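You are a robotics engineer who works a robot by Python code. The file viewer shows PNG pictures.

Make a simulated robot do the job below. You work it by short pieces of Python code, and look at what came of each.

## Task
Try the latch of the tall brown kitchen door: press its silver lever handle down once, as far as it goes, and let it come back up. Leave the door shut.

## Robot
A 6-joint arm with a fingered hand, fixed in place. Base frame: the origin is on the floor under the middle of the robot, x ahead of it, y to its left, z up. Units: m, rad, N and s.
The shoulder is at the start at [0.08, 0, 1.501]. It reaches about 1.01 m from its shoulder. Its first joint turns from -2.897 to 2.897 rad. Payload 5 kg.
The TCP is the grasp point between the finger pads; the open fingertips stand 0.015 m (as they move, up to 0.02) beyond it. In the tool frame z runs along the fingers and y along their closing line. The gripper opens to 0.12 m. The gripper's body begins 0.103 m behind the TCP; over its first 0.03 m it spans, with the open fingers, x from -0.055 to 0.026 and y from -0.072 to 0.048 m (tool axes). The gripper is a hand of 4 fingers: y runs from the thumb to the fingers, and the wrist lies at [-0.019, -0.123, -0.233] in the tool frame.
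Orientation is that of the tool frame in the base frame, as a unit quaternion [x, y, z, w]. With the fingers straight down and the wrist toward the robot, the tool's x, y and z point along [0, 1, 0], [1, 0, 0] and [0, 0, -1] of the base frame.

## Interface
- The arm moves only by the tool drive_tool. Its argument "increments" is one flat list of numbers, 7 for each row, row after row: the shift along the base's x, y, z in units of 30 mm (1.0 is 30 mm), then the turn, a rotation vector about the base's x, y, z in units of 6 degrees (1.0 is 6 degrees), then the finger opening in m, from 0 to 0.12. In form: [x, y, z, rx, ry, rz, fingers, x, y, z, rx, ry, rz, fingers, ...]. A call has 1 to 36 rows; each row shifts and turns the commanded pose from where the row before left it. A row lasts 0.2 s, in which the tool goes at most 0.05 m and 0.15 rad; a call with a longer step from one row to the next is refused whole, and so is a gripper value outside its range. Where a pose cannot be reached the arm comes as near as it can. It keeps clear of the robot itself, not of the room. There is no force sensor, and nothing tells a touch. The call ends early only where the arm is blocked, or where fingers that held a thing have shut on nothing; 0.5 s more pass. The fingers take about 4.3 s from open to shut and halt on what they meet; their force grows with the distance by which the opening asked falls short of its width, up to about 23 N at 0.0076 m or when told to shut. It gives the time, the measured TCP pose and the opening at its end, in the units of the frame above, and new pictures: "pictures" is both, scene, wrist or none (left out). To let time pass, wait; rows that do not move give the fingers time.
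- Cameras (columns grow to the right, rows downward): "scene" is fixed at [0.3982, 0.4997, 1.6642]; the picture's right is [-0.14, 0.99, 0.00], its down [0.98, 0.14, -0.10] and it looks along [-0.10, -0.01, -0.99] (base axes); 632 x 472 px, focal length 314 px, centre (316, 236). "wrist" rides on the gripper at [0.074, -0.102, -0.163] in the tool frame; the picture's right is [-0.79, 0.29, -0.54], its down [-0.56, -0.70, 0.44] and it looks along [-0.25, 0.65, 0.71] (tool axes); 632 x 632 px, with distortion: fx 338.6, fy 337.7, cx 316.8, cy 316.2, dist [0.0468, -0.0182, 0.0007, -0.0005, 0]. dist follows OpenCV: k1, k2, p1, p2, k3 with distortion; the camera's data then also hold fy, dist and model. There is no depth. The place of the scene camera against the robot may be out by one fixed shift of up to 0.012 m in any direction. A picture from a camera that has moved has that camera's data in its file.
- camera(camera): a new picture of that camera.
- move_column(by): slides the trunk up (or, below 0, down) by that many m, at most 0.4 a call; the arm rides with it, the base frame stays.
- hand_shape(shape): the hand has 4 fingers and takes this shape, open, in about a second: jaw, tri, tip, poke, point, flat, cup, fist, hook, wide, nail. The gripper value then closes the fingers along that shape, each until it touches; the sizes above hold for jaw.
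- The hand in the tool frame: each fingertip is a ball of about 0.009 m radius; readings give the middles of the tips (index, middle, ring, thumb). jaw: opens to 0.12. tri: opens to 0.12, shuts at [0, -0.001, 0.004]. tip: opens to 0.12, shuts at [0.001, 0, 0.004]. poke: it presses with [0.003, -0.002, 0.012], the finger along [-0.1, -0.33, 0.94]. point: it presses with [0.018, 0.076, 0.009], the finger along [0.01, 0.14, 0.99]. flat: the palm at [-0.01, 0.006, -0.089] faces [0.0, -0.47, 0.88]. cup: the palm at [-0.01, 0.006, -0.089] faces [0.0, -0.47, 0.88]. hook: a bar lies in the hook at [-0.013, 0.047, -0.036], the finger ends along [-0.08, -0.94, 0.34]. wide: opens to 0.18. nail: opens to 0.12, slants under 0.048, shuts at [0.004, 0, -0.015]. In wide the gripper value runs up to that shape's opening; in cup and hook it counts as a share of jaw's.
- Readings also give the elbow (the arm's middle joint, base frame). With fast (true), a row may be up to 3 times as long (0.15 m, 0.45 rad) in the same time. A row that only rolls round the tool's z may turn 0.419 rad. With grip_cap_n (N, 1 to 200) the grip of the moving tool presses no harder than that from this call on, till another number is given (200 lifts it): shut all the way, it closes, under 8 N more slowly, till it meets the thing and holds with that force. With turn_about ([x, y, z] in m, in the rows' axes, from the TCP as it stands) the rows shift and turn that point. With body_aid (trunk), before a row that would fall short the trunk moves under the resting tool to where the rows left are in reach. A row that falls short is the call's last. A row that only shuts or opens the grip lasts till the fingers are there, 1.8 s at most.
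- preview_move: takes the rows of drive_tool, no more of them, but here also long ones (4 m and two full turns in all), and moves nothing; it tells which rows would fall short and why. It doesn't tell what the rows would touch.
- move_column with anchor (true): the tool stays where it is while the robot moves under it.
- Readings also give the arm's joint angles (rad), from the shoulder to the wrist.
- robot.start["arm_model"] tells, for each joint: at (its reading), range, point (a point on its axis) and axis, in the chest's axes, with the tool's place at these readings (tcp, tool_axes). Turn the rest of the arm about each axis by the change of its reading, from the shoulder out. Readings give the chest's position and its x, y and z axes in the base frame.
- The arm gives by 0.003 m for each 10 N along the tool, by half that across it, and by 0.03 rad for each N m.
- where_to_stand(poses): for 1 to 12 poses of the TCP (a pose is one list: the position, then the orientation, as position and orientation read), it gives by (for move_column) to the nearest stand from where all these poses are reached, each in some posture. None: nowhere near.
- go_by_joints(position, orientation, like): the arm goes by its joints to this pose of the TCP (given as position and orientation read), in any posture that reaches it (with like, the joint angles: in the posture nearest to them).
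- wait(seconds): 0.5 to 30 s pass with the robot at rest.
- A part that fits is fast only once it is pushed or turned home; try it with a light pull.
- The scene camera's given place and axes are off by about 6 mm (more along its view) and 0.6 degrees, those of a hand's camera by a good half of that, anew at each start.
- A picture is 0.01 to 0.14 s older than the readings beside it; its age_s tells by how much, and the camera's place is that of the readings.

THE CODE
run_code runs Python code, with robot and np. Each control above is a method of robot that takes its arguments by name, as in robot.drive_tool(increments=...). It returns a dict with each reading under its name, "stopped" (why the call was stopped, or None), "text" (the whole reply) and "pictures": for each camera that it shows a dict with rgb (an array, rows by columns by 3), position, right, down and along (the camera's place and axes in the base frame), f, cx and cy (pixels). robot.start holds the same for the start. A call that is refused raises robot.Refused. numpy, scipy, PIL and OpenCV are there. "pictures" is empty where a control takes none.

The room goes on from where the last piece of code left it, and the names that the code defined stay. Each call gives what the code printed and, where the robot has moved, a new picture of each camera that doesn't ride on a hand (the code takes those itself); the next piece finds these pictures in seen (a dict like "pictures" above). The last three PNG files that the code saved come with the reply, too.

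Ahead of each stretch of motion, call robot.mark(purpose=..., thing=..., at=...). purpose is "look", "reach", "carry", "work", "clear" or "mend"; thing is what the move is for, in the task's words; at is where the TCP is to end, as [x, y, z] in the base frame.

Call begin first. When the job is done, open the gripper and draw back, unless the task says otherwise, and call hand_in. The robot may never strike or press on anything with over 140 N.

Request:
begin()

```text
The code runs in /workdir/runs/start0.
t: 0.0
position: [0.4892, 0.3402, 1.1095]
orientation: [0.707, 0.707, -0.001, 0.0]
opening: 0.1198
shape: jaw
fingertips: [[0.0081, 0.0688, 0.0037], [-0.0138, 0.0684, 0.0056], [-0.0355, 0.0687, 0.0008], [0.0001, -0.0689, 0.0021]]
joint angles: [-0.845, 0.319, 0.0, 2.047, -0.489, -1.866, 0.578]
elbow: [0.1898, 0.1244, 1.1263]
trunk travel left (down, up): [-0.78, 0.06]
chest position: [-0.0, 0.0005, 1.5006]
chest axes: [[1.0, -0.0004, -0.0001], [0.0004, 1.0, -0.0001], [0.0001, 0.0001, 1.0]]
at 0 s; pictures: scene
```

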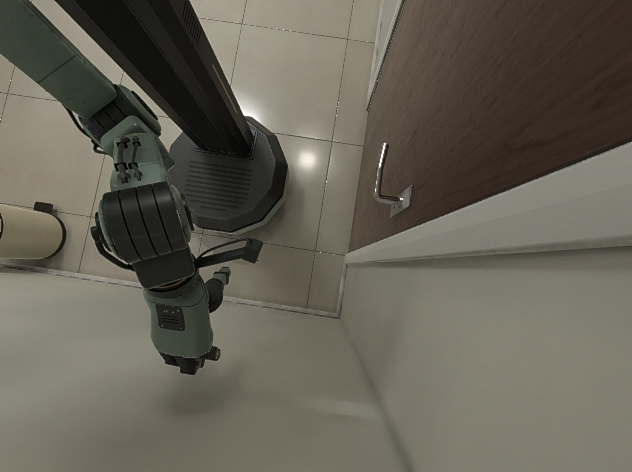

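```python
from PIL import Image
import json
s=robot.start
for k,v in s.items():
    if k not in('pictures',): print(k,v)
for c in ('scene','wrist'):
    r=robot.camera(camera=c)
    p=r['pictures'][c]
    print({k:v for k,v in p.items() if k!='rgb'})
    globals()['p0'+c]=p
    Image.fromarray(p['rgb']).save(c+'0.png')
Image.fromarray(p0scene['rgb']).crop((340,120,460,240)).resize((960,960),Image.BICUBIC).save('crop.png')
```

```text
stopped None
text t: 0.0
position: [0.4892, 0.3402, 1.1095]
orientation: [0.707, 0.707, -0.001, 0.0]
opening: 0.1198
shape: jaw
fingertips: [[0.0081, 0.0688, 0.0037], [-0.0138, 0.0684, 0.0056], [-0.0355, 0.0687, 0.0008], [0.0001, -0.0689, 0.0021]]
joint angles: [-0.845, 0.319, 0.0, 2.047, -0.489, -1.866, 0.578]
elbow: [0.1898, 0.1244, 1.1263]
trunk travel left (down, up): [-0.78, 0.06]
chest position: [-0.0, 0.0005, 1.5006]
chest axes: [[1.0, -0.0004, -0.0001], [0.0004, 1.0, -0.0001], [0.0001, 0.0001, 1.0]]
t 0.0
position [0.4892, 0.3402, 1.1095]
orientation [0.707, 0.707, -0.001, 0.0]
opening 0.1198
shape jaw
fingertips [[0.0081, 0.0688, 0.0037], [-0.0138, 0.0684, 0.0056], [-0.0355, 0.0687, 0.0008], [0.0001, -0.0689, 0.0021]]
joint angles [-0.845, 0.319, 0.0, 2.047, -0.489, -1.866, 0.578]
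elbow [0.1898, 0.1244, 1.1263]
trunk travel left (down, up) [-0.78, 0.06]
chest position [-0.0, 0.0005, 1.5006]
chest axes [[1.0, -0.0004, -0.0001], [0.0004, 1.0, -0.0001], [0.0001, 0.0001, 1.0]]
arm_model {'at': [-0.84387, 0.31887, 0.0, 2.04779, -0.48922, -1.86611, 0.57858], 'range': [[-2.86234, 2.86234], [-1.15192, 2.16421], [0.0, 0.0], [0.03491, 2.56563], [-2.86234, 2.86234], [-2.00713, 2.00713], [-3.00197, 3.00197]], 'point': [[0.0799, -0.0002, 0.1051], [0.0799, -0.0002, 0.0001], [0.1054, 0.0285, -0.1159], [0.1892, 0.1227, -0.3744], [0.2581, 0.2002, -0.3237], [0.3656, 0.3211, -0.1586], [0.4077, 0.3211, -0.2145]], 'axis': [[0.0001, 0.0001, -1.0], [0.7472, -0.6646, 0.0], [0.0, 0.0, 0.0], [0.7472, -0.6646, 0.0], [0.4649, 0.5227, 0.7146], [0.4365, -0.8375, 0.3287], [0.6017, 0.0001, -0.7987]], 'slides': [False, False, False, False, False, False, False], 'tcp': [0.4885, 0.3405, -0.3916], 'tool_axes': [[0.0003, 1.0, 0.0004], [1.0, -0.0003, -0.0002], [-0.0002, 0.0004, -1.0]]}
{'position': array([0.3982, 0.4997, 1.6642]), 'right': array([-0.1424,  0.9898,  0.    ]), 'down': array([ 0.9846,  0.1417, -0.1023]), 'along': array([-0.1012, -0.0146, -0.9948]), 'f': 314.5, 'cx': 316.0, 'cy': 236.0, 'age_s': 0.053}
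{'position': array([0.3873, 0.4111, 1.2715]), 'right': array([ 0.287 , -0.7897,  0.5422]), 'down': array([-0.7015, -0.5587, -0.4424]), 'along': array([ 0.6523, -0.2535, -0.7144]), 'f': 338.6, 'cx': 316.8, 'cy': 316.2, 'fy': 337.7, 'dist': array([ 0.0468, -0.0182,  0.0007, -0.0005,  0.    ]), 'model': 'radial', 'age_s': 0.053}
at 0 s; pictures: scene0.png, wrist0.png, crop.png
```

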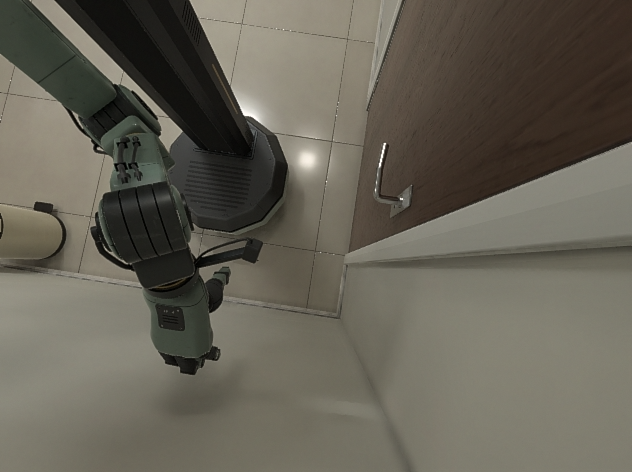

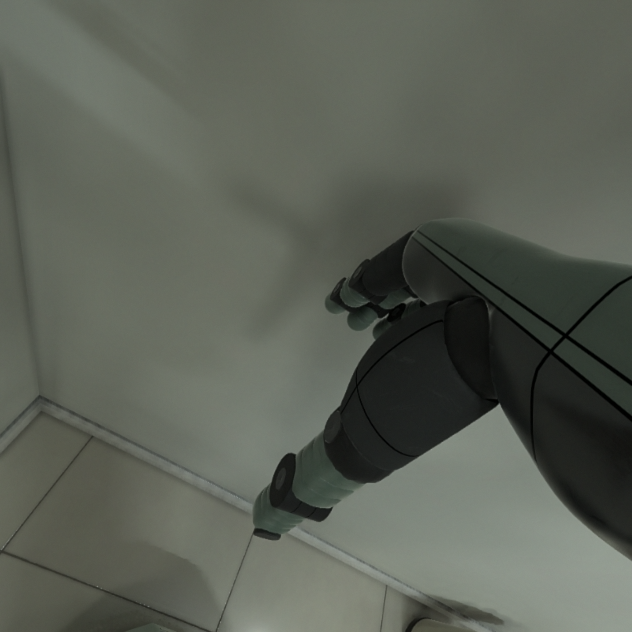

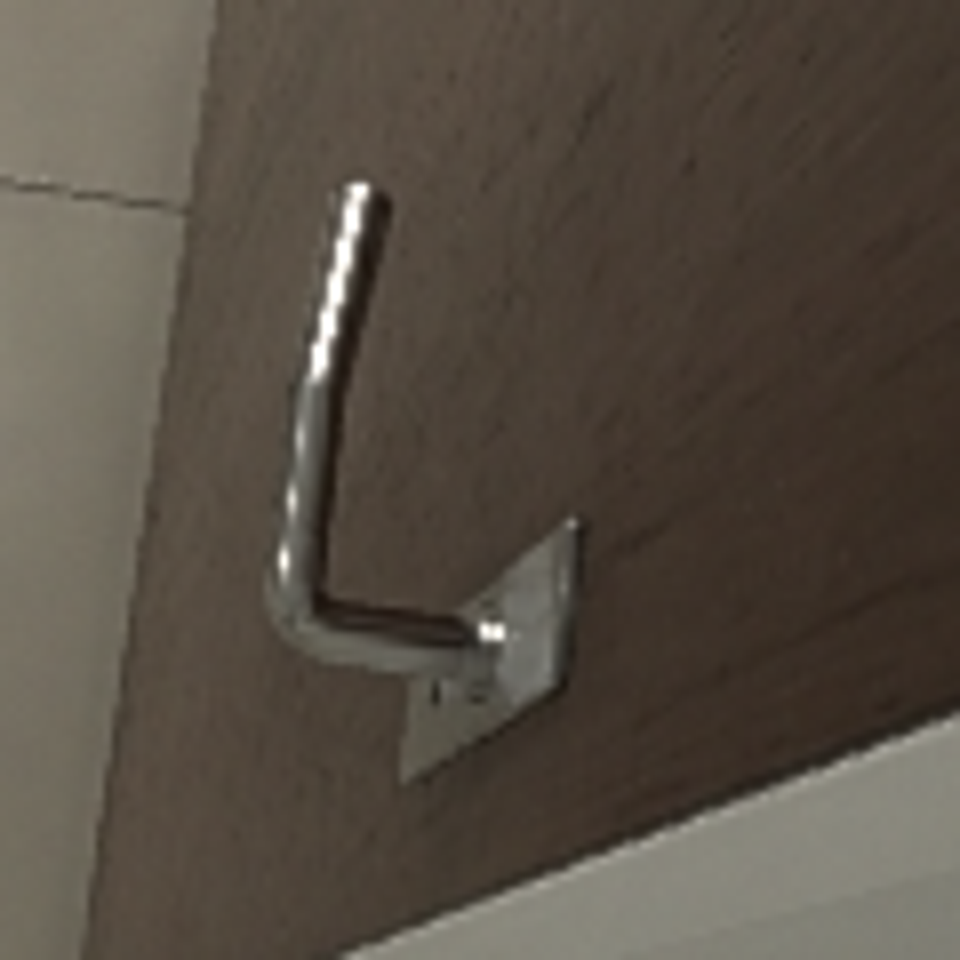

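```python
import cv2
def ray(p,u,v):
    if 'dist' in p:
        K=np.array([[p['f'],0,p['cx']],[0,p['fy'],p['cy']],[0,0,1]])
        x,y=cv2.undistortPoints(np.array([[[u,v]]],float),K,np.array(p['dist']))[0,0]
    else:
        x=(u-p['cx'])/p['f'];y=(v-p['cy'])/p['f']
    d=x*p['right']+y*p['down']+p['along']
    return np.array(p['position']),d/np.linalg.norm(d)
def hit(p,u,v,ax,val):
    o,d=ray(p,u,v);return o+d*(val-o[ax])/d[ax]
def proj(p,X):
    d=np.array(X)-p['position'];c=np.array([d@p['right'],d@p['down'],d@p['along']])
    if 'dist' in p:
        K=np.array([[p['f'],0,p['cx']],[0,p['fy'],p['cy']],[0,0,1]])
        return cv2.projectPoints(c[None],np.zeros(3),np.zeros(3),K,np.array(p['dist']))[0][0,0]
    return np.array([p['cx']+p['f']*c[0]/c[2],p['cy']+p['f']*c[1]/c[2]])
np.set_printoptions(precision=4,suppress=True)
for uv in [(340+215/8,120),(340+187/8,120+212/8),(340+83/8,240),(339,318),(220,301),(0,265),(335,312)]:
    print(uv,hit(p0scene,*uv,2,0))
print('wrist')
for uv in [(41,410),(0,452),(250,515),(410,595)]:
    print(uv,hit(p0wrist,*uv,2,0))
Image.fromarray(p0scene['rgb']).crop((300,0,460,340)).resize((640,1360),Image.BICUBIC).save('crop.png')
```

```text
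(366.875, 120) [-0.4493  0.6618  0.    ]
(363.375, 146.5) [-0.296  0.662  0.   ]
(350.375, 240) [0.224  0.6591 0.    ]
(339, 318) [0.6346 0.654  0.    ]
(220, 301) [0.637  0.0288 0.    ]
(0, 265) [ 0.6181 -1.1509  0.    ]
(335, 312) [0.6073 0.6294 0.    ]
wrist
(41, 410) [0.6232 0.6349 0.    ]
(0, 452) [0.4963 0.6377 0.    ]
(250, 515) [ 0.6122 -0.0899 -0.    ]
(410, 595) [ 0.614  -0.8477  0.    ]
at 0 s; pictures: crop.png
```

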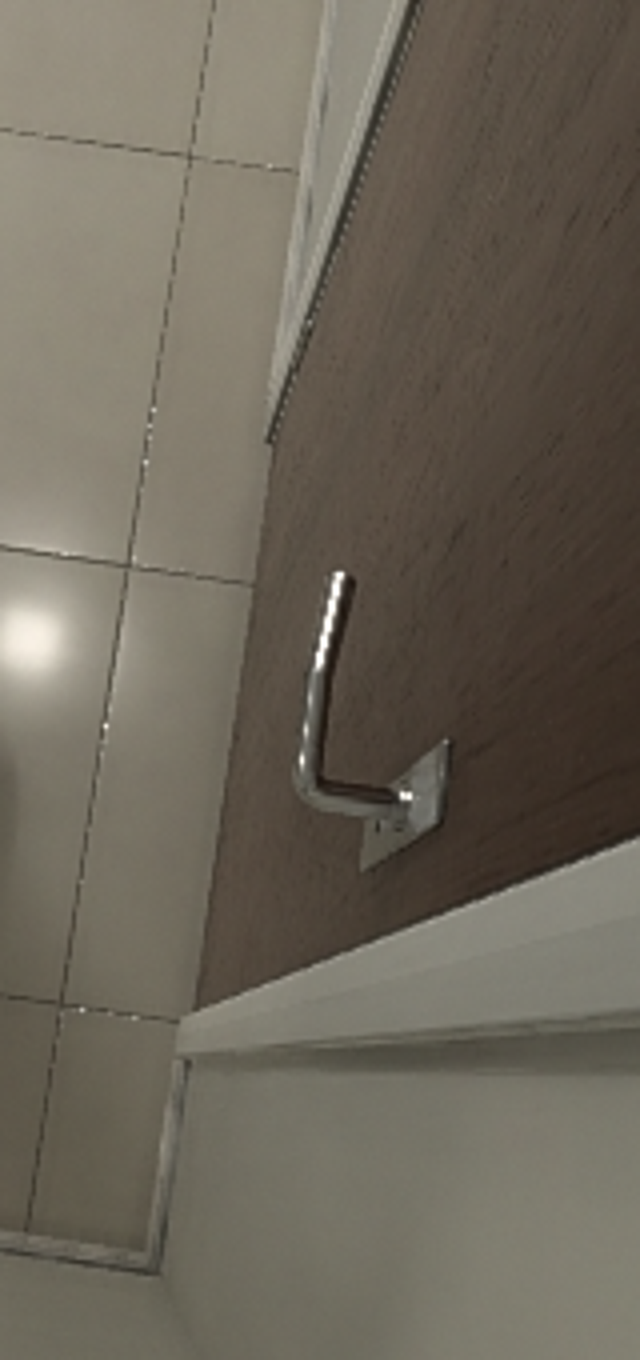

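```python
def c8(x,y): return (340+x/8-.5+.5,120+y/8-.5+.5)
pts={'plate top back':c8(575,517),'plate top front':c8(560,685),'plate bot front':c8(402,785),'neck root':c8(492,650),'elbow':c8(297,622),'tip':c8(365,190)}
for yd in (0.645,0.655,0.665):
    print(yd)
    for k in list(pts)[:4]: print(' ',k,hit(p0scene,*pts[k],1,yd))
    z=hit(p0scene,*pts['neck root'],1,yd)[2]
    for k in list(pts)[4:]: print(' ',k,hit(p0scene,*pts[k],2,z))
print('vanish',proj(p0scene,p0scene['position']+[0,0,-1]))
```

```text
0.645
  plate top back [0.2301 0.645  1.1259]
  plate top front [0.2685 0.645  1.1293]
  plate bot front [0.2668 0.645  0.9832]
  neck root [0.2469 0.645  1.0659]
  elbow [0.2468 0.5975 1.0659]
  tip [0.1368 0.6008 1.0659]
0.655
  plate top back [0.2185 0.655  1.0888]
  plate top front [0.2596 0.655  1.0925]
  plate bot front [0.2578 0.655  0.9364]
  neck root [0.2365 0.655  1.0247]
  elbow [0.2363 0.6042 1.0247]
  tip [0.1188 0.6077 1.0247]
0.665
  plate top back [0.2069 0.665  1.0518]
  plate top front [0.2506 0.665  1.0557]
  plate bot front [0.2488 0.665  0.8895]
  neck root [0.2261 0.665  0.9835]
  elbow [0.2259 0.6109 0.9835]
  tip [0.1008 0.6147 0.9835]
vanish [316.     268.3415]
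at 0 s; pictures: none, as the robot has not moved
```

```python
from scipy.spatial.transform import Rotation as Rot
from scipy.optimize import least_squares
from PIL import ImageDraw
am=s['arm_model']
def fk(q):
    R=np.eye(3);t=np.zeros(3);pts=[]
    for i in range(7):
        a=np.array(am['axis'][i]);p=np.array(am['point'][i])
        pts.append(R@p+t)
        if np.linalg.norm(a)<.5: continue
        Ri=Rot.from_rotvec(a/np.linalg.norm(a)*(q[i]-am['at'][i])).as_matrix()
        t=R@(p-Ri@p)+t;R=R@Ri
    return R@np.array(am['tcp'])+t, R@np.array(am['tool_axes']).T, np.array(pts)
idx=[0,1,3,4,5,6]
def ik(P,R,q0,chest=np.array([0,0,1.5006])):
    def f(x):
        q=np.zeros(7);q[idx]=x;p,r,_=fk(q)
        return np.r_[p+chest-P,0.3*Rot.from_matrix(r@R.T).as_rotvec()]
    rg=np.array(am['range'])[idx]
    o=least_squares(f,np.array(q0)[idx],bounds=(rg[:,0],rg[:,1]))
    q=np.zeros(7);q[idx]=o.x
    return q,np.linalg.norm(o.fun),fk(q)[2]+chest
P0=np.array(s['position']);R0=Rot.from_quat(s['orientation']).as_matrix()
def crop(p,box,k,name,marks=()):
    im=Image.fromarray(p['rgb']).crop(box).resize(((box[2]-box[0])*k,(box[3]-box[1])*k),Image.BICUBIC)
    im=Image.fromarray((255*(np.array(im)/255.)**0.65).astype(np.uint8))
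    d=ImageDraw.Draw(im)
    for X in marks:
        u,v=proj(p,X);u=(u+.5-box[0])*k;v=(v+.5-box[1])*k
        d.ellipse((u-3,v-3,u+3,v+3),outline='red')
    im.save(name)
mk=[P0+R0@(np.array(f)-[0,0,dz]) for f in s['fingertips'] for dz in (0,.01,.02,.03)]
crop(p0wrist,(300,200,460,360),6,'a.png',mk)
crop(p0wrist,(230,400,390,560),6,'b.png',mk)
crop(p0scene,(130,240,270,380),7,'c.png',mk)
def Rtool(a,yaw=90): return (Rot.from_euler('x',a,degrees=True)*Rot.from_euler('z',yaw,degrees=True)).as_matrix()@np.array([[0,1,0],[1,0,0],[0,0,-1.]])
piv=np.array([0.236,0.605,1.025])
for a in (30,60,70,80,90):
    q=s['joint angles']
    for th in (0,25,50):
        Rr=Rot.from_euler('y',-th,degrees=True).as_matrix()
        R=Rr@Rtool(a);C=piv+Rr@np.array([-.085,0,0.018])
        P=C-R@np.array([-.014,.04,-.008])
        q,e,pp=ik(P,R,q);print(a,th,q,round(e,4),pp[3],pp[5])
```

```text
30 0 [-1.3564 -0.0369  0.      1.9091  0.2967 -0.7336 -0.3082] 0.0 [0.085  0.023  1.0924] [0.1564 0.3514 1.1564]
30 25 [-1.4901 -0.0677  0.      1.8061 -0.1774 -0.5383 -0.2818] 0.0 [0.0808 0.0109 1.0918] [0.1083 0.3514 1.1104]
30 50 [-1.5588 -0.0649  0.      1.6218 -0.88   -0.3834  0.0078] 0.0 [0.0801 0.0121 1.0919] [0.0842 0.3514 1.0484]
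60 0 [-1.3425 -0.0842  0.      1.5404 -0.7702  0.3284  0.771 ] 0.0 [0.0809 0.0041 1.0917] [0.1563 0.3287 1.0144]
60 25 [-1.3083 -0.0541  0.      1.4099 -0.782   0.4512  0.326 ] 0.0 [0.0843 0.0159 1.092 ] [0.1683 0.3287 0.9817]
60 50 [-1.2398 -0.0122  0.      1.2878 -0.8808  0.5618 -0.0431] 0.0 [0.0909 0.0318 1.0931] [0.1929 0.3287 0.9572]
70 0 [-1.3483 -0.0253  0.      1.3328 -0.3821  0.6013  0.386 ] 0.0 [0.0862 0.0275 1.0927] [0.1563 0.3379 0.9668]
70 25 [-1.2603  0.0292  0.      1.1808 -0.6354  0.7624  0.1599] 0.0 [0.0954 0.048  1.0948] [0.1884 0.3379 0.9386]
70 50 [-1.1546  0.0864  0.      1.0718 -0.8825  0.8724 -0.0903] 0.0 [0.1097 0.0672 1.0984] [0.2294 0.3379 0.9266]
80 0 [-1.3588  0.0775  0.      1.0658 -0.2376  0.9216  0.2427] 0.0 [0.0947 0.0684 1.0977] [0.1563 0.3551 0.9216]
80 25 [-1.226   0.167   0.      0.8636 -0.5706  1.1017  0.051 ] 0.0 [0.1157 0.0995 1.1056] [0.2075 0.3551 0.8976]
80 50 [-1.0928  0.2442  0.      0.7512 -0.885   1.1909 -0.1827] 0.0 [0.1425 0.1206 1.115 ] [0.264  0.3551 0.8975]
90 0 [-1.3723  0.2562  0.      0.6644 -0.1639  1.3088  0.1633] 0.0 [0.1077 0.1377 1.1166] [0.1563 0.38   0.8801]
90 25 [-1.2064  0.4712  0.      0.2083 -0.5505  1.57   -0.1266] 0.0059 [0.1581 0.2048 1.1555] [0.2235 0.3763 0.8668]
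90 50 [-1.0561  0.5126  0.      0.2083 -0.9208  1.5266 -0.3751] 0.0118 [0.1949 0.203  1.1649] [0.291 0.373 0.884]
at 0 s; pictures: a.png, b.png, c.png
```

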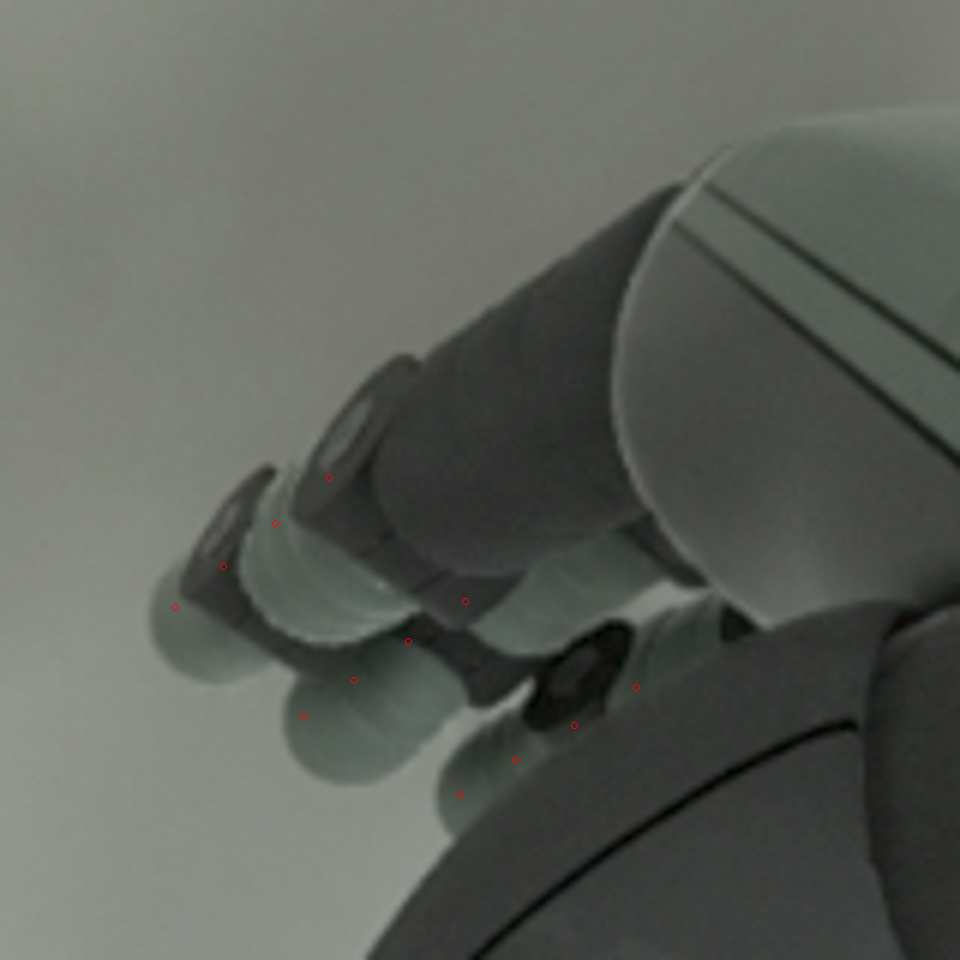

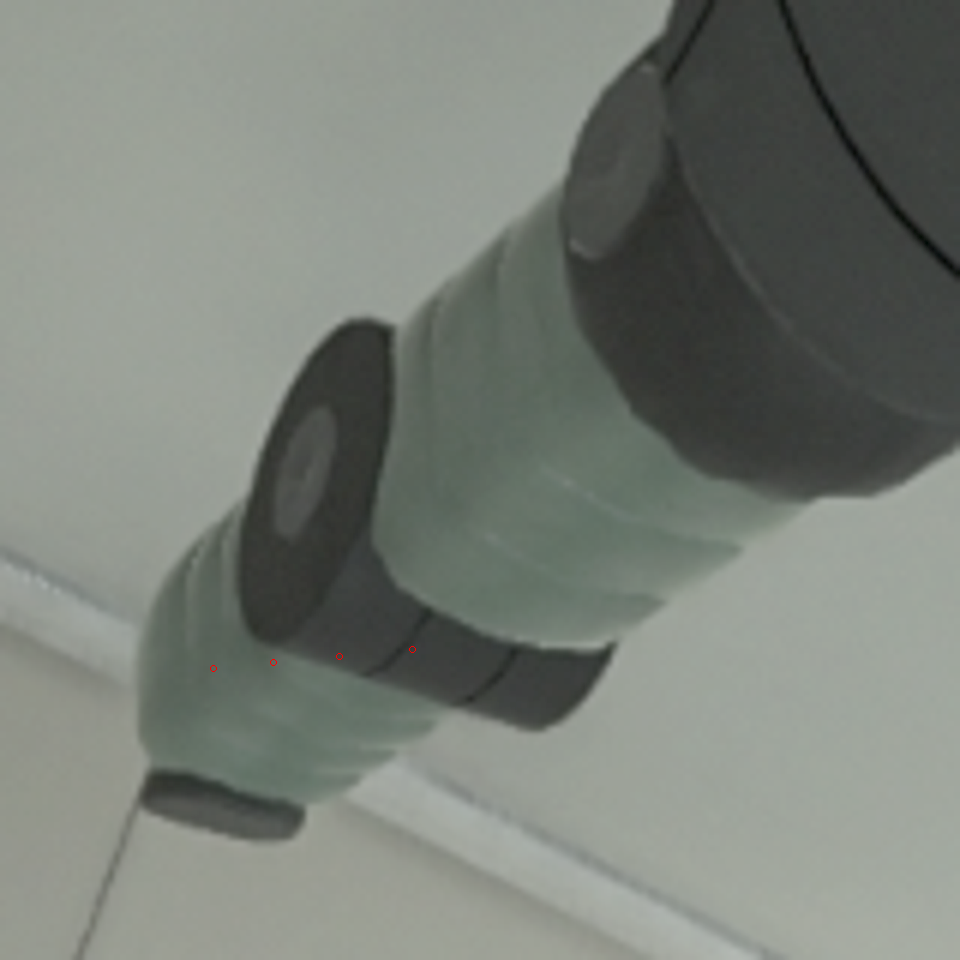

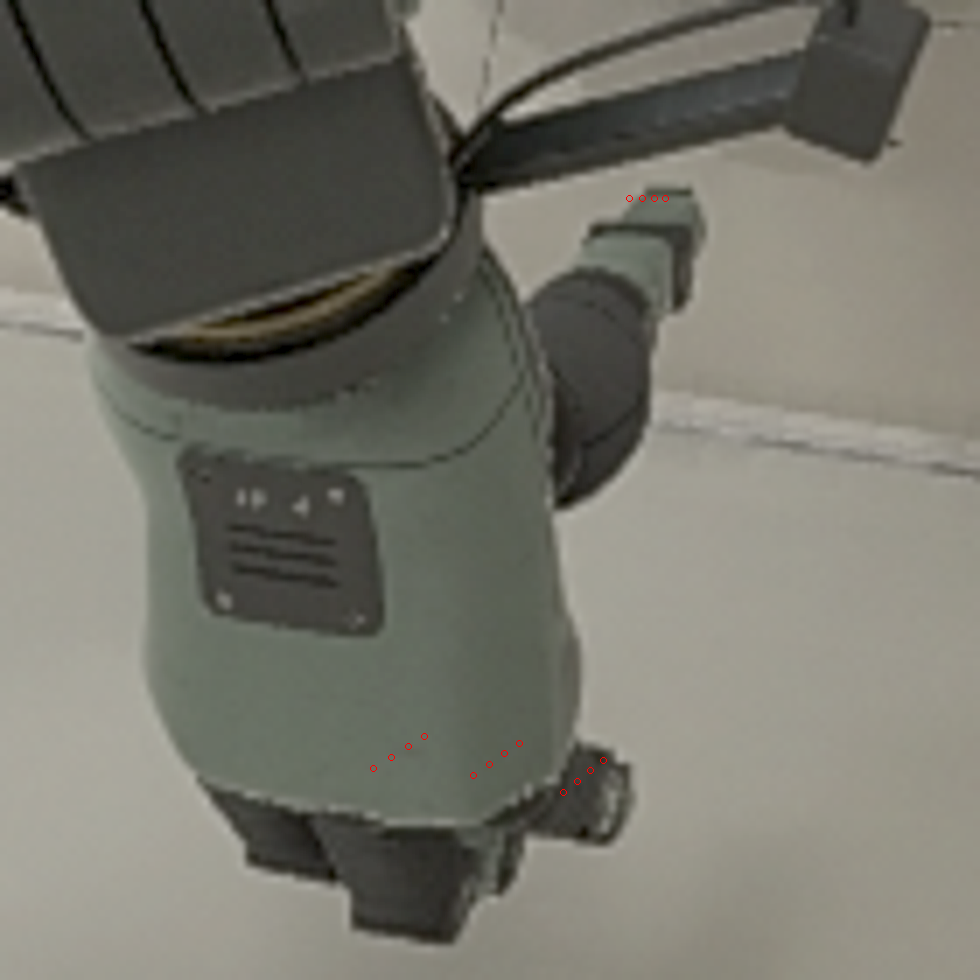

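```python
RT=Rtool(80)
camR=R0.T@np.c_[p0wrist['right'],p0wrist['down'],p0wrist['along']];camP=R0.T@(p0wrist['position']-P0)
def wcam(P,R):
    p=dict(p0wrist);M=R@camR;p.update(position=P+R@camP,right=M[:,0],down=M[:,1],along=M[:,2]);return p
Ppre=np.array([0.14,0.50,1.0])
qpre,e,pp=ik(Ppre,RT,[-1.35,0,0,1.3,-.2,.8,.2]);print(qpre,e,pp)
w=wcam(Ppre,RT)
im=Image.fromarray(p0wrist['rgb']);d=ImageDraw.Draw(im)
for col,L in (('red',[[.2365,.655,1.025],[.236,.604,1.025],[.119,.607,1.025]]),('blue',[[.247,.645,1.066],[.247,.597,1.066],[.137,.6,1.066]]),('green',[[.226,.665,.983],[.226,.611,.983],[.1,.615,.983]])):
    d.line([tuple(proj(w,X)) for X in L],fill=col,width=3)
im.save('a.png')
box=np.array([[x,y,z] for x in(-.06,.029) for y in(-.08,.088) for z in(-.155,.014)]+[[.09,-.12,-.163]])
q0=np.array(s['joint angles'])
for u in np.linspace(0,1,11):
    p,R,pp=fk(q0+(qpre-q0)*u);p=p+[0,0,1.5006];B=p+box@R.T
    print(round(u,1),p,B.max(0)[:2],pp[3]+[0,0,1.5],pp[5]+[0,0,1.5])
print(robot.where_to_stand(poses=[list(Ppre)+list(Rot.from_matrix(RT).as_quat())])['text'])
```

```text
[-1.2623 -0.1758  0.      1.3276 -0.342   0.9385  0.351 ] 1.2000449167767287e-09 [[ 0.0799 -0.0002  1.6057]
 [ 0.0799 -0.0002  1.5007]
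 [ 0.0734 -0.0205  1.3804]
 [ 0.0699 -0.0317  1.093 ]
 [ 0.0953  0.048   1.0135]
 [ 0.1593  0.2492  0.9194]
 [ 0.1594  0.3116  0.9512]]
0.0 [0.4881 0.341  1.1088] [0.5763 0.4309] [0.1891 0.1229 1.1256] [0.3654 0.3216 1.3412]
0.1 [0.504  0.3867 1.0878] [0.6018 0.4487] [0.172  0.1128 1.1179] [0.3551 0.3374 1.2998]
0.2 [0.5054 0.4346 1.0686] [0.6089 0.491 ] [0.1558 0.1013 1.1112] [0.3413 0.3492 1.2566]
0.3 [0.4918 0.481  1.0511] [0.5967 0.5477] [0.1406 0.0883 1.1054] [0.3242 0.3565 1.2123]
0.4 [0.4639 0.5222 1.0354] [0.5664 0.5956] [0.1264 0.0741 1.1006] [0.3043 0.3587 1.1673]
0.5 [0.4233 0.5544 1.0219] [0.5204 0.6302] [0.1134 0.0587 1.0967] [0.2821 0.3553 1.1223]
0.6 [0.3726 0.5745 1.0111] [0.4622 0.6482] [0.1018 0.0423 1.0939] [0.2582 0.3461 1.0779]
0.7 [0.3152 0.58   1.0033] [0.3963 0.6475] [0.0915 0.0249 1.092 ] [0.2332 0.331  1.0348]
0.8 [0.2548 0.5696 0.9989] [0.3276 0.627 ] [0.0827 0.0066 1.0911] [0.2079 0.3097 0.9935]
0.9 [0.1952 0.5428 0.9978] [0.2607 0.5871] [ 0.0755 -0.0123  1.0913] [0.1831 0.2824 0.9546]
1.0 [0.14 0.5  1.  ] [0.2    0.5291] [ 0.0699 -0.0317  1.0924] [0.1593 0.2492 0.9188]
by: -0.1
at 0 s; pictures: scene, a.png
```

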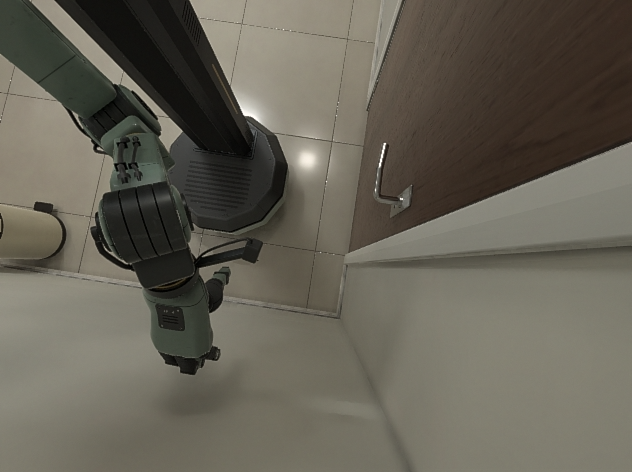

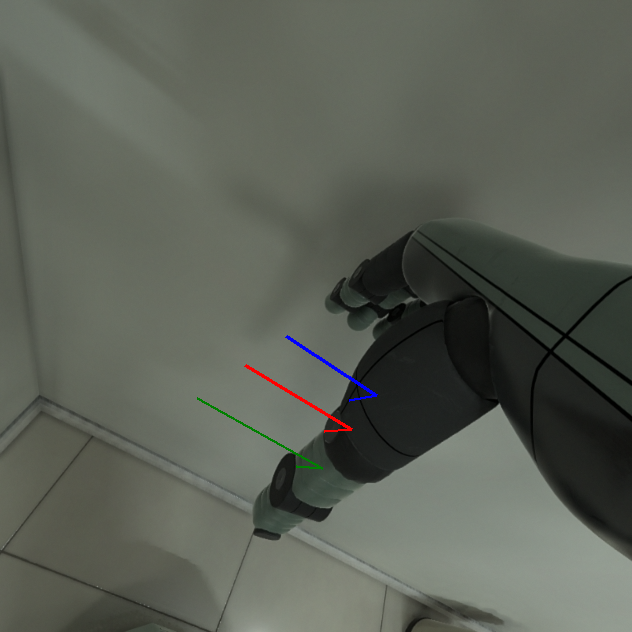

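```python
CH=np.array([0,0,1.5006])
def rows_from(poses,op):
    out=[]
    for (Pa,Ra),(Pb,Rb) in zip(poses[:-1],poses[1:]):
        out+=list((Pb-Pa)/.03)+list(np.degrees(Rot.from_matrix(Rb@Ra.T).as_rotvec())/6)+[op]
    return [float(x) for x in out]
W1=np.array([0.22,0.48,0.99])
q1,e,pp=ik(W1,RT,qpre);print(q1,e)
N=22;poses=[(P0,R0)];q=q0.copy()
for u in np.linspace(0,1,N+1)[1:]:
    Pu=P0+(W1-P0)*u;q[4:]=(q0+(q1-q0)*u)[4:]
    def f(x):
        qq=q.copy();qq[[0,1,3]]=x;return fk(qq)[0]+CH-Pu
    q[[0,1,3]]=least_squares(f,q[[0,1,3]]).x
    p,R,pp=fk(q);R=Rot.from_matrix(R).as_matrix();poses.append((Pu,R));B=Pu+box@R.T
    print(round(u,2),q,B.max(0)[:2],pp[3]+CH)
poses[-1]=(W1,RT)
rows=rows_from(poses,.12);A=np.array(rows).reshape(-1,7);print(np.linalg.norm(A[:,3:6],axis=1)*6)
print(robot.preview_move(increments=rows)['text'])
w=wcam(W1,RT)
im=Image.fromarray(p0wrist['rgb']);d=ImageDraw.Draw(im)
for col,L in (('red',[[.2365,.655,1.025],[.236,.604,1.025],[.119,.607,1.025]]),('blue',[[.247,.645,1.066],[.247,.597,1.066],[.137,.6,1.066]]),('green',[[.226,.665,.983],[.226,.611,.983],[.1,.615,.983]])):
    d.line([tuple(proj(w,X)) for X in L],fill=col,width=3)
im.save('a.png')
print(hit(p0scene,197,150,2,.25),hit(p0scene,250,157,2,.25))
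```

```text
[-0.9633 -0.1195  0.      1.2413 -0.6108  1.0904  0.6185] 8.138397225790735e-13
0.05 [-0.8805  0.2249  0.      2.1203 -0.4945 -1.7316  0.5798] [0.5703 0.4197] [0.1618 0.099  1.1124]
0.09 [-0.9153  0.1379  0.      2.169  -0.5001 -1.5972  0.5817] [0.5622 0.4095] [0.1374 0.0746 1.1027]
0.14 [-0.9462  0.0577  0.      2.2003 -0.5056 -1.4629  0.5835] [0.5529 0.4077] [0.1163 0.0503 1.0964]
0.18 [-0.973  -0.0159  0.      2.2179 -0.5112 -1.3285  0.5854] [0.5425 0.4193] [0.0981 0.0265 1.093 ]
0.23 [-0.9954 -0.083   0.      2.2243 -0.5167 -1.1941  0.5872] [0.5313 0.4303] [0.0826 0.0039 1.0917]
0.27 [-1.0134 -0.1434  0.      2.2212 -0.5222 -1.0597  0.5891] [0.5192 0.4406] [ 0.0694 -0.017   1.0922]
0.32 [-1.0268 -0.1969  0.      2.2099 -0.5278 -0.9253  0.5909] [0.5064 0.4503] [ 0.0583 -0.0358  1.0938]
0.36 [-1.0359 -0.2434  0.      2.191  -0.5333 -0.791   0.5927] [0.4929 0.4592] [ 0.0491 -0.0522  1.0962]
0.41 [-1.0409 -0.2826  0.      2.1653 -0.5388 -0.6566  0.5946] [0.479  0.4673] [ 0.0413 -0.066   1.0989]
0.45 [-1.042  -0.3145  0.      2.1332 -0.5444 -0.5222  0.5964] [0.4645 0.4747] [ 0.035  -0.0771  1.1015]
0.5 [-1.0397 -0.339   0.      2.0949 -0.5499 -0.3878  0.5983] [0.4497 0.4814] [ 0.0298 -0.0854  1.1038]
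0.55 [-1.0345 -0.3561  0.      2.0506 -0.5555 -0.2534  0.6001] [0.4346 0.4873] [ 0.0259 -0.091   1.1055]
0.59 [-1.0269 -0.3658  0.      2.0003 -0.561  -0.1191  0.602 ] [0.4193 0.4924] [ 0.0233 -0.0938  1.1066]
0.64 [-1.0176 -0.3681  0.      1.9442 -0.5665  0.0153  0.6038] [0.4038 0.4968] [ 0.0219 -0.0941  1.1068]
0.68 [-1.0072 -0.3632  0.      1.882  -0.5721  0.1497  0.6056] [0.3882 0.5006] [ 0.022  -0.0918  1.1063]
0.73 [-0.9964 -0.3509  0.      1.8136 -0.5776  0.2841  0.6075] [0.3725 0.5036] [ 0.0236 -0.0871  1.105 ]
0.77 [-0.9858 -0.3313  0.      1.7387 -0.5831  0.4185  0.6093] [0.3568 0.506 ] [ 0.027  -0.0801  1.1031]
0.82 [-0.9764 -0.3044  0.      1.6568 -0.5887  0.5528  0.6112] [0.3411 0.5077] [ 0.0323 -0.0707  1.1006]
0.86 [-0.9686 -0.27    0.      1.5672 -0.5942  0.6872  0.613 ] [0.3255 0.5088] [ 0.0395 -0.0589  1.0979]
0.91 [-0.9634 -0.228   0.      1.4691 -0.5998  0.8216  0.6149] [0.31   0.5093] [ 0.0489 -0.0448  1.0953]
0.95 [-0.9614 -0.178   0.      1.3611 -0.6053  0.956   0.6167] [0.2948 0.5094] [ 0.0605 -0.028   1.0931]
1.0 [-0.9633 -0.1195  0.      1.2413 -0.6108  1.0904  0.6185] [0.28   0.5091] [ 0.0742 -0.0085  1.0918]
[7.7112 6.9081 6.4231 6.0691 5.7934 5.5674 5.3763 5.2131 5.0756 4.9635
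 4.8773 4.8176 4.7843 4.7764 4.7929 4.8316 4.8902 4.9658 5.0546 5.1518
 5.2512 5.3446]
every row is in reach
fingertips at the last pose, as now bent (base frame): [[0.212, 0.497, 1.057], [0.234, 0.498, 1.058], [0.256, 0.493, 1.059], [0.22, 0.472, 0.923]]
[-0.0648 -0.1262  0.25  ] [-0.0668  0.1233  0.25  ]
at 0 s; pictures: scene, a.png
```

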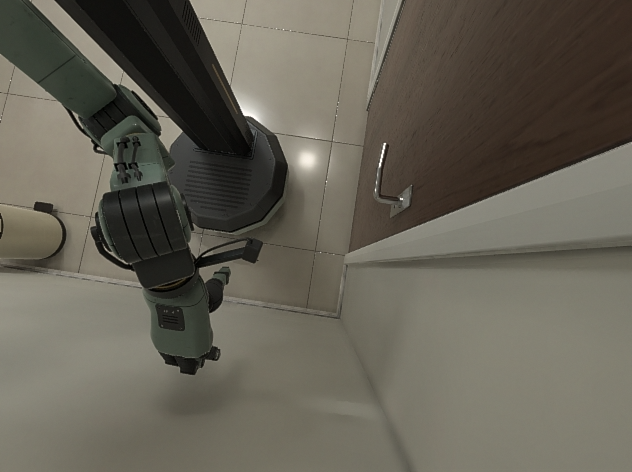

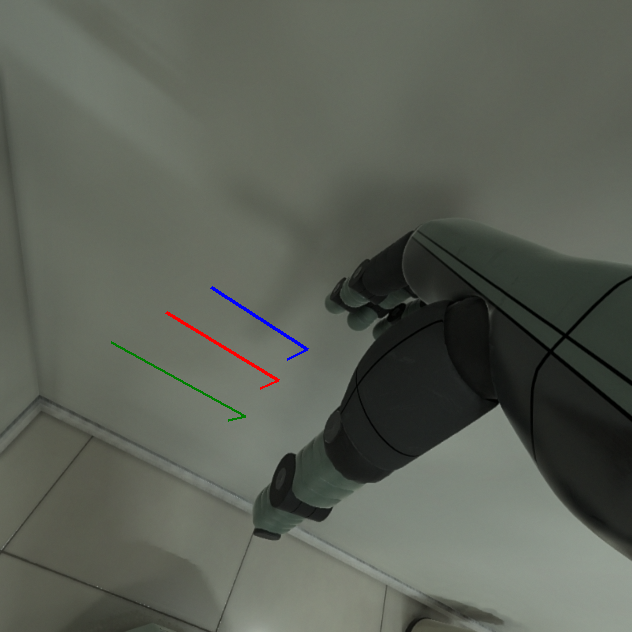

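```python
N=20;poses=[(P0,R0)];q=q0.copy()
us=np.linspace(0,1,N+1)[1:];us=us-0.05*np.sin(np.pi*us)
for u in us:
    Pu=P0+(W1-P0)*u+np.array([.03,.04,0])*np.sin(np.pi*u);q[4:]=(q0+(q1-q0)*u)[4:]
    def f(x):
        qq=q.copy();qq[[0,1,3]]=x;return fk(qq)[0]+CH-Pu
    q[[0,1,3]]=least_squares(f,q[[0,1,3]]).x
    p,R,pp=fk(q);R=Rot.from_matrix(R).as_matrix();poses.append((Pu,R))
poses[-1]=(W1,RT)
print(np.max([(P+box@R.T).max(0) for P,R in poses],0))
rows=rows_from(poses,.12);A=np.array(rows).reshape(-1,7);print(np.linalg.norm(A[:,3:6],axis=1).max()*6)
t=robot.preview_move(increments=rows)['text'];print(t)
if 'every row is in reach' in t:
    robot.mark(purpose='reach',thing='silver lever handle',at=[float(x) for x in W1])
    r=robot.drive_tool(increments=rows);print(r['text'])
    w1=robot.camera(camera='wrist')['pictures']['wrist'];Image.fromarray(w1['rgb']).save('w1.png');r1=r
```

```text
[0.5774 0.5333 1.2725]
6.964856683484246
every row is in reach
fingertips at the last pose, as now bent (base frame): [[0.211, 0.496, 1.056], [0.233, 0.497, 1.057], [0.255, 0.493, 1.058], [0.219, 0.471, 0.922]]
t: 4.5
position: [0.2189, 0.4803, 0.9903]
orientation: [0.0, 0.764, 0.645, 0.0]
opening: 0.1201
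shape: jaw
fingertips: [[0.0081, 0.0688, 0.0037], [-0.0138, 0.0684, 0.0056], [-0.0355, 0.0687, 0.0008], [0.0005, -0.0694, 0.0022]]
joint angles: [-0.965, -0.117, 0.0, 1.234, -0.604, 1.1, 0.609]
elbow: [0.076, -0.0068, 1.0899]
joints allow a turn about the tool's z of: [2.443, -3.142]
trunk travel left (down, up): [-0.78, 0.06]
chest position: [0.0001, 0.0007, 1.5006]
chest axes: [[1.0, 0.0, -0.0001], [0.0, 1.0, -0.0003], [0.0001, 0.0003, 1.0]]
at 4 s; pictures: scene, w1.png
```

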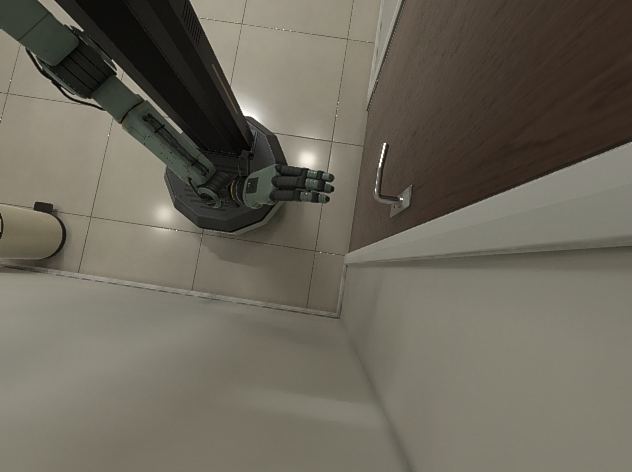

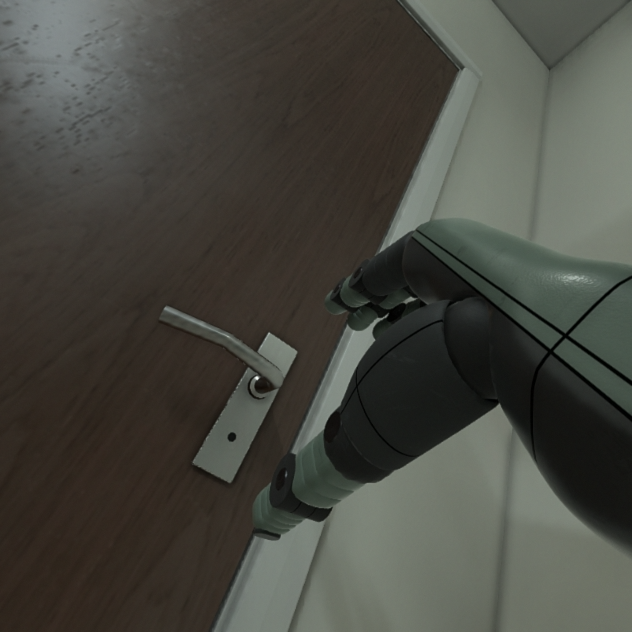

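```python
s1=seen['scene']
def pose(r): return np.array(r['position']),Rot.from_quat(r['orientation']).as_matrix()
P1,R1=pose(r1)
tips=[P1+R1@np.array(f) for f in r1['fingertips']]
crop(w1,(140,280,340,500),5,'a.png',tips)
crop(s1,(300,130,430,230),9,'b.png',tips)
print({k:v for k,v in w1.items() if k!='rgb'}); print(wcam(P1,R1)['position'])
```

```text
{'position': array([0.1463, 0.3005, 0.9156]), 'right': array([ 0.7889, -0.4855,  0.3767]), 'down': array([ 0.5602,  0.3166, -0.7654]), 'along': array([0.2523, 0.8149, 0.5218]), 'f': 338.6, 'cx': 316.8, 'cy': 316.2, 'fy': 337.7, 'dist': array([ 0.0468, -0.0182,  0.0007, -0.0005,  0.    ]), 'model': 'radial', 'age_s': 0.053}
[0.1482 0.3035 0.9168]
at 4 s; pictures: a.png, b.png
```

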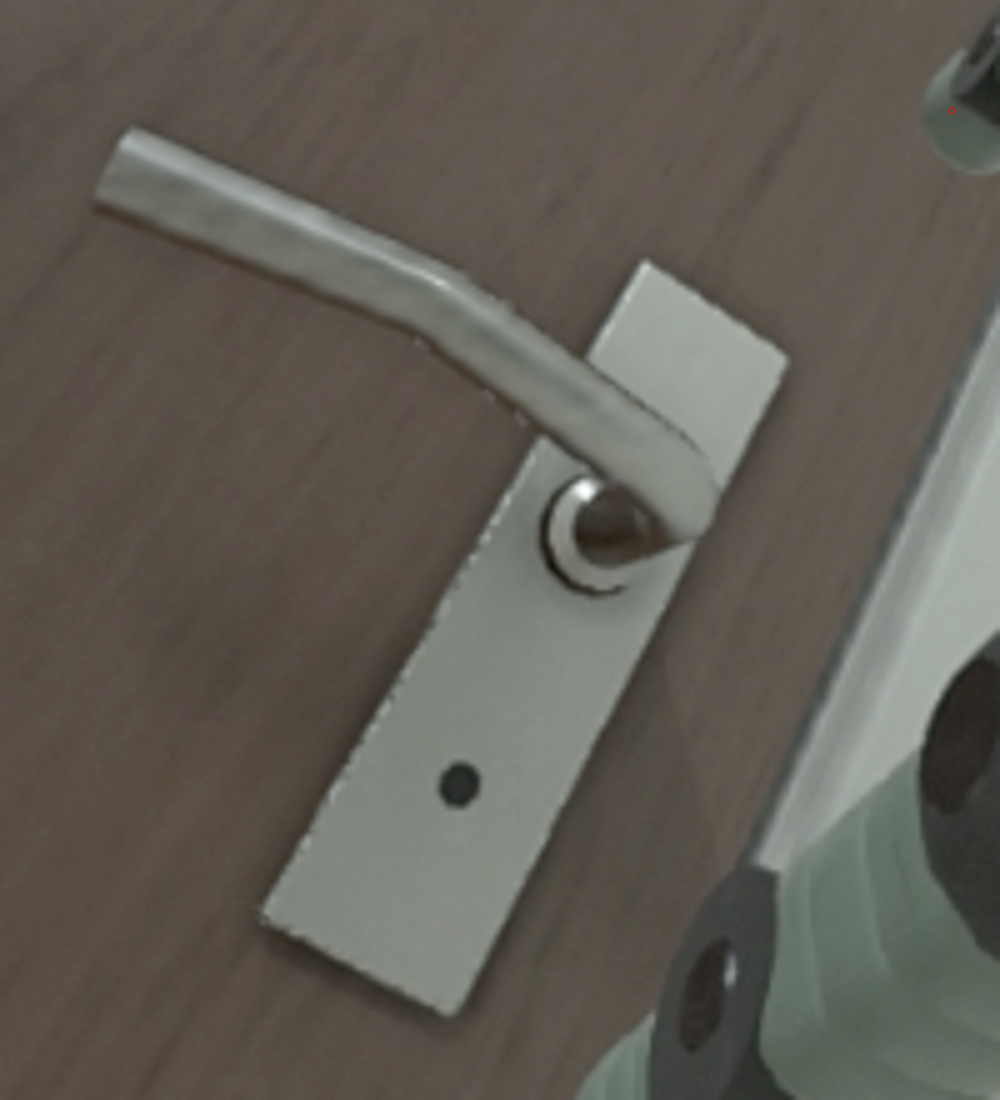

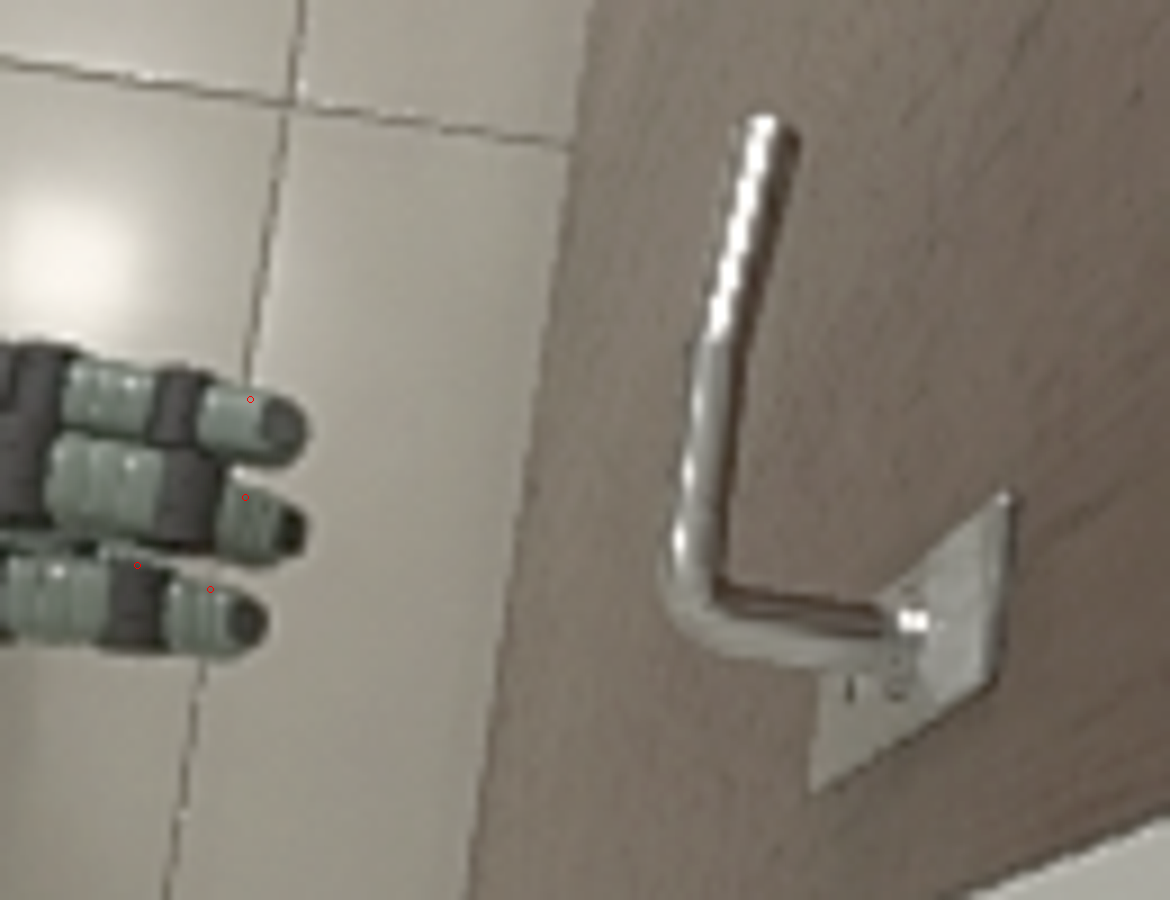

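```python
def tri(rs):
    A=np.zeros((3,3));b=np.zeros(3)
    for o,d in rs:
        M=np.eye(3)-np.outer(d,d);A+=M;b+=M@o
    X=np.linalg.solve(A,b)
    return X,[round(float(np.linalg.norm(np.cross(X-o,d))),4) for o,d in rs]
def cw(x,y): return np.array([140+x/5-.5,280+y/5-.5])
def cs(x,y): return np.array([300+x/9-.5,130+y/9-.5])
tw=np.array([[212,622],[350,720],[500,790]])/6+[300,200]-np.array([.5,.5])
ts=np.array([cs(270,428),cs(267,527),cs(230,620)])
ow=tw-np.array([proj(w1,X) for X in tips[:3]]);os_=ts-np.array([proj(s1,X) for X in tips[:3]])
print(ow,os_, np.array([240,690])/6+[230,400]-.5*np.ones(2)-proj(w1,tips[3]))
ow=ow.mean(0);os_=os_.mean(0)
F={'tip':((113,167),(774,125)),'kink':((435,303),(720,360)),'elbow':((682,490),(700,600)),'root':((603,533),(905,640)),'ptb':((646,260),(1005,491)),'ptf':((790,360),(988,680)),'pbf':((452,1018),(811,793)),'key':((459,785),(851,688))}
for k,(a,b) in F.items():
    print(k,*tri([ray(w1,*cw(*a)),ray(s1,*cs(*b))]),*tri([ray(w1,*(cw(*a)-ow)),ray(s1,*(cs(*b)-os_))]))
for k,a in (('ptb',(646,260)),('ptf',(790,360)),('pbf',(452,1018)),('pbb',(262,915)),('key',(459,785)),('rose',(596,536))):
    print(k,hit(w1,*cw(*a),1,.653),hit(w1,*(cw(*a)-ow),1,.648))
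```

```text
[[ 4.8898  1.5314]
 [ 6.8688 -0.1853]
 [ 6.1085 -1.3812]] [[2.126  3.2144]
 [2.4386 3.2817]
 [2.2035 3.4008]] [3.3784 6.0316]
tip [0.115  0.6076 1.0217] [0.0016, 0.0016] [0.1096 0.6029 1.0184] [0.0008, 0.0008]
kink [0.1745 0.6011 1.0291] [0.0028, 0.0028] [0.1683 0.5962 1.0248] [0.0013, 0.0013]
elbow [0.232  0.6042 1.0256] [0.0012, 0.0012] [0.225  0.5994 1.0208] [0.0007, 0.0007]
root [0.2342 0.652  1.0254] [0.0015, 0.0015] [0.2271 0.6476 1.0208] [0.0012, 0.0012]
ptb [0.2141 0.6546 1.0859] [0.0025, 0.0025] [0.207  0.6511 1.0802] [0.002, 0.002]
ptf [0.2556 0.6557 1.0859] [0.0014, 0.0014] [0.2482 0.6524 1.0799] [0.0017, 0.0017]
pbf [0.254  0.6549 0.9324] [0.002, 0.002] [0.2468 0.649  0.9301] [0.0017, 0.0017]
key [0.2333 0.6539 0.9682] [0.0019, 0.0019] [0.2263 0.6485 0.965 ] [0.0013, 0.0013]
ptb [0.2113 0.653  1.0858] [0.2045 0.648  1.0793]
ptf [0.2533 0.653  1.0849] [0.2454 0.648  1.0782]
pbf [0.2514 0.653  0.9328] [0.2448 0.648  0.9304]
pbb [0.2103 0.653  0.9337] [0.2048 0.648  0.9314]
key [0.2313 0.653  0.9685] [0.2249 0.648  0.9652]
rose [0.2319 0.653  1.0247] [0.225  0.648  1.0199]
at 4 s; pictures: none, as the robot has not moved
```

```python
def c6(x,y): return np.array([300+x/6-.5,200+y/6-.5])
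for k,(a,b) in {'i tip':((212,622),(270,428)),'i dipcap':((226,528),(185,367)),'i pipcap':((345,432),(40,342)),'m dip':((460,620),(192,500)),'r dipcap':((578,675),(140,562))}.items():
    X,e=tri([ray(w1,*(c6(*a)-ow)),ray(s1,*(cs(*b)-os_))]);print(k,R1.T@(X-P1),e)
piv=np.array([0.227,0.600,1.021])
def Ry(th): return Rot.from_euler('y',-th,degrees=True).as_matrix()
AT=85;ROLL=7
def press_pose(th,lift=0.):
    R=Ry(ROLL)@Rtool(AT)
    # middle fingertip centre relative to the spindle, lever at rest
    C=np.array([-0.080,0.018,0.0015+0.008+0.009+lift])
    P=C-R@np.array([-0.0138,0.0684,0.0056])
    return piv+Ry(th)@P,Ry(th)@R
def interp(A,B,n):
    rv=Rot.from_matrix(B[1]@A[1].T).as_rotvec()
    return [(A[0]+(B[0]-A[0])*u,Rot.from_rotvec(rv*u).as_matrix()@A[1]) for u in np.linspace(0,1,n+1)[1:]]
H=press_pose(0,0.016);print(H)
ps=[(P1,R1)]+interp((P1,R1),H,6)+[press_pose(t) for t in range(0,71,5)]
print(robot.preview_move(increments=rows_from(ps,.12))['text'])
q=r1['joint angles']
for t in (0,20,40,55,70):
    q,e,pp=ik(*press_pose(t),q);print(t,press_pose(t)[0],q,round(e,4))
```

```text
i tip [0.0086 0.0669 0.0037] [0.0002, 0.0002]
i dipcap [ 0.0196  0.0604 -0.0162] [0.0011, 0.0011]
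i pipcap [ 0.0236  0.0464 -0.0478] [0.001, 0.001]
m dip [-0.0142  0.076  -0.0127] [0.0011, 0.0011]
r dipcap [-0.0275  0.0709 -0.0211] [0.0003, 0.0003]
(array([0.1415, 0.6065, 0.9867]), array([[-0.9925, -0.1214,  0.0106],
       [ 0.    ,  0.0872,  0.9962],
       [-0.1219,  0.9888, -0.0865]]))
every row is in reach
fingertips at the last pose, as now bent (base frame): [[0.178, 0.617, 0.931], [0.182, 0.618, 0.952], [0.186, 0.613, 0.974], [0.313, 0.602, 0.908]]
0 [0.1415 0.6065 0.9707] [-1.3197  0.2405  0.      0.6544 -0.2906  1.2667  0.1221] 0.0
20 [0.1639 0.6065 0.9445] [-1.1853  0.3967  0.      0.3395 -0.5772  1.4534 -0.1124] 0.0
40 [0.1939 0.6065 0.9275] [-1.0646  0.4899  0.      0.2083 -0.8524  1.4869 -0.3561] 0.0021
55 [0.2192 0.6065 0.9221] [-0.9904  0.4531  0.      0.3663 -1.0505  1.4091 -0.4334] 0.0
70 [0.2451 0.6065 0.9235] [-0.9341  0.3871  0.      0.6026 -1.2502  1.3202 -0.4518] 0.0
at 4 s; pictures: scene
```

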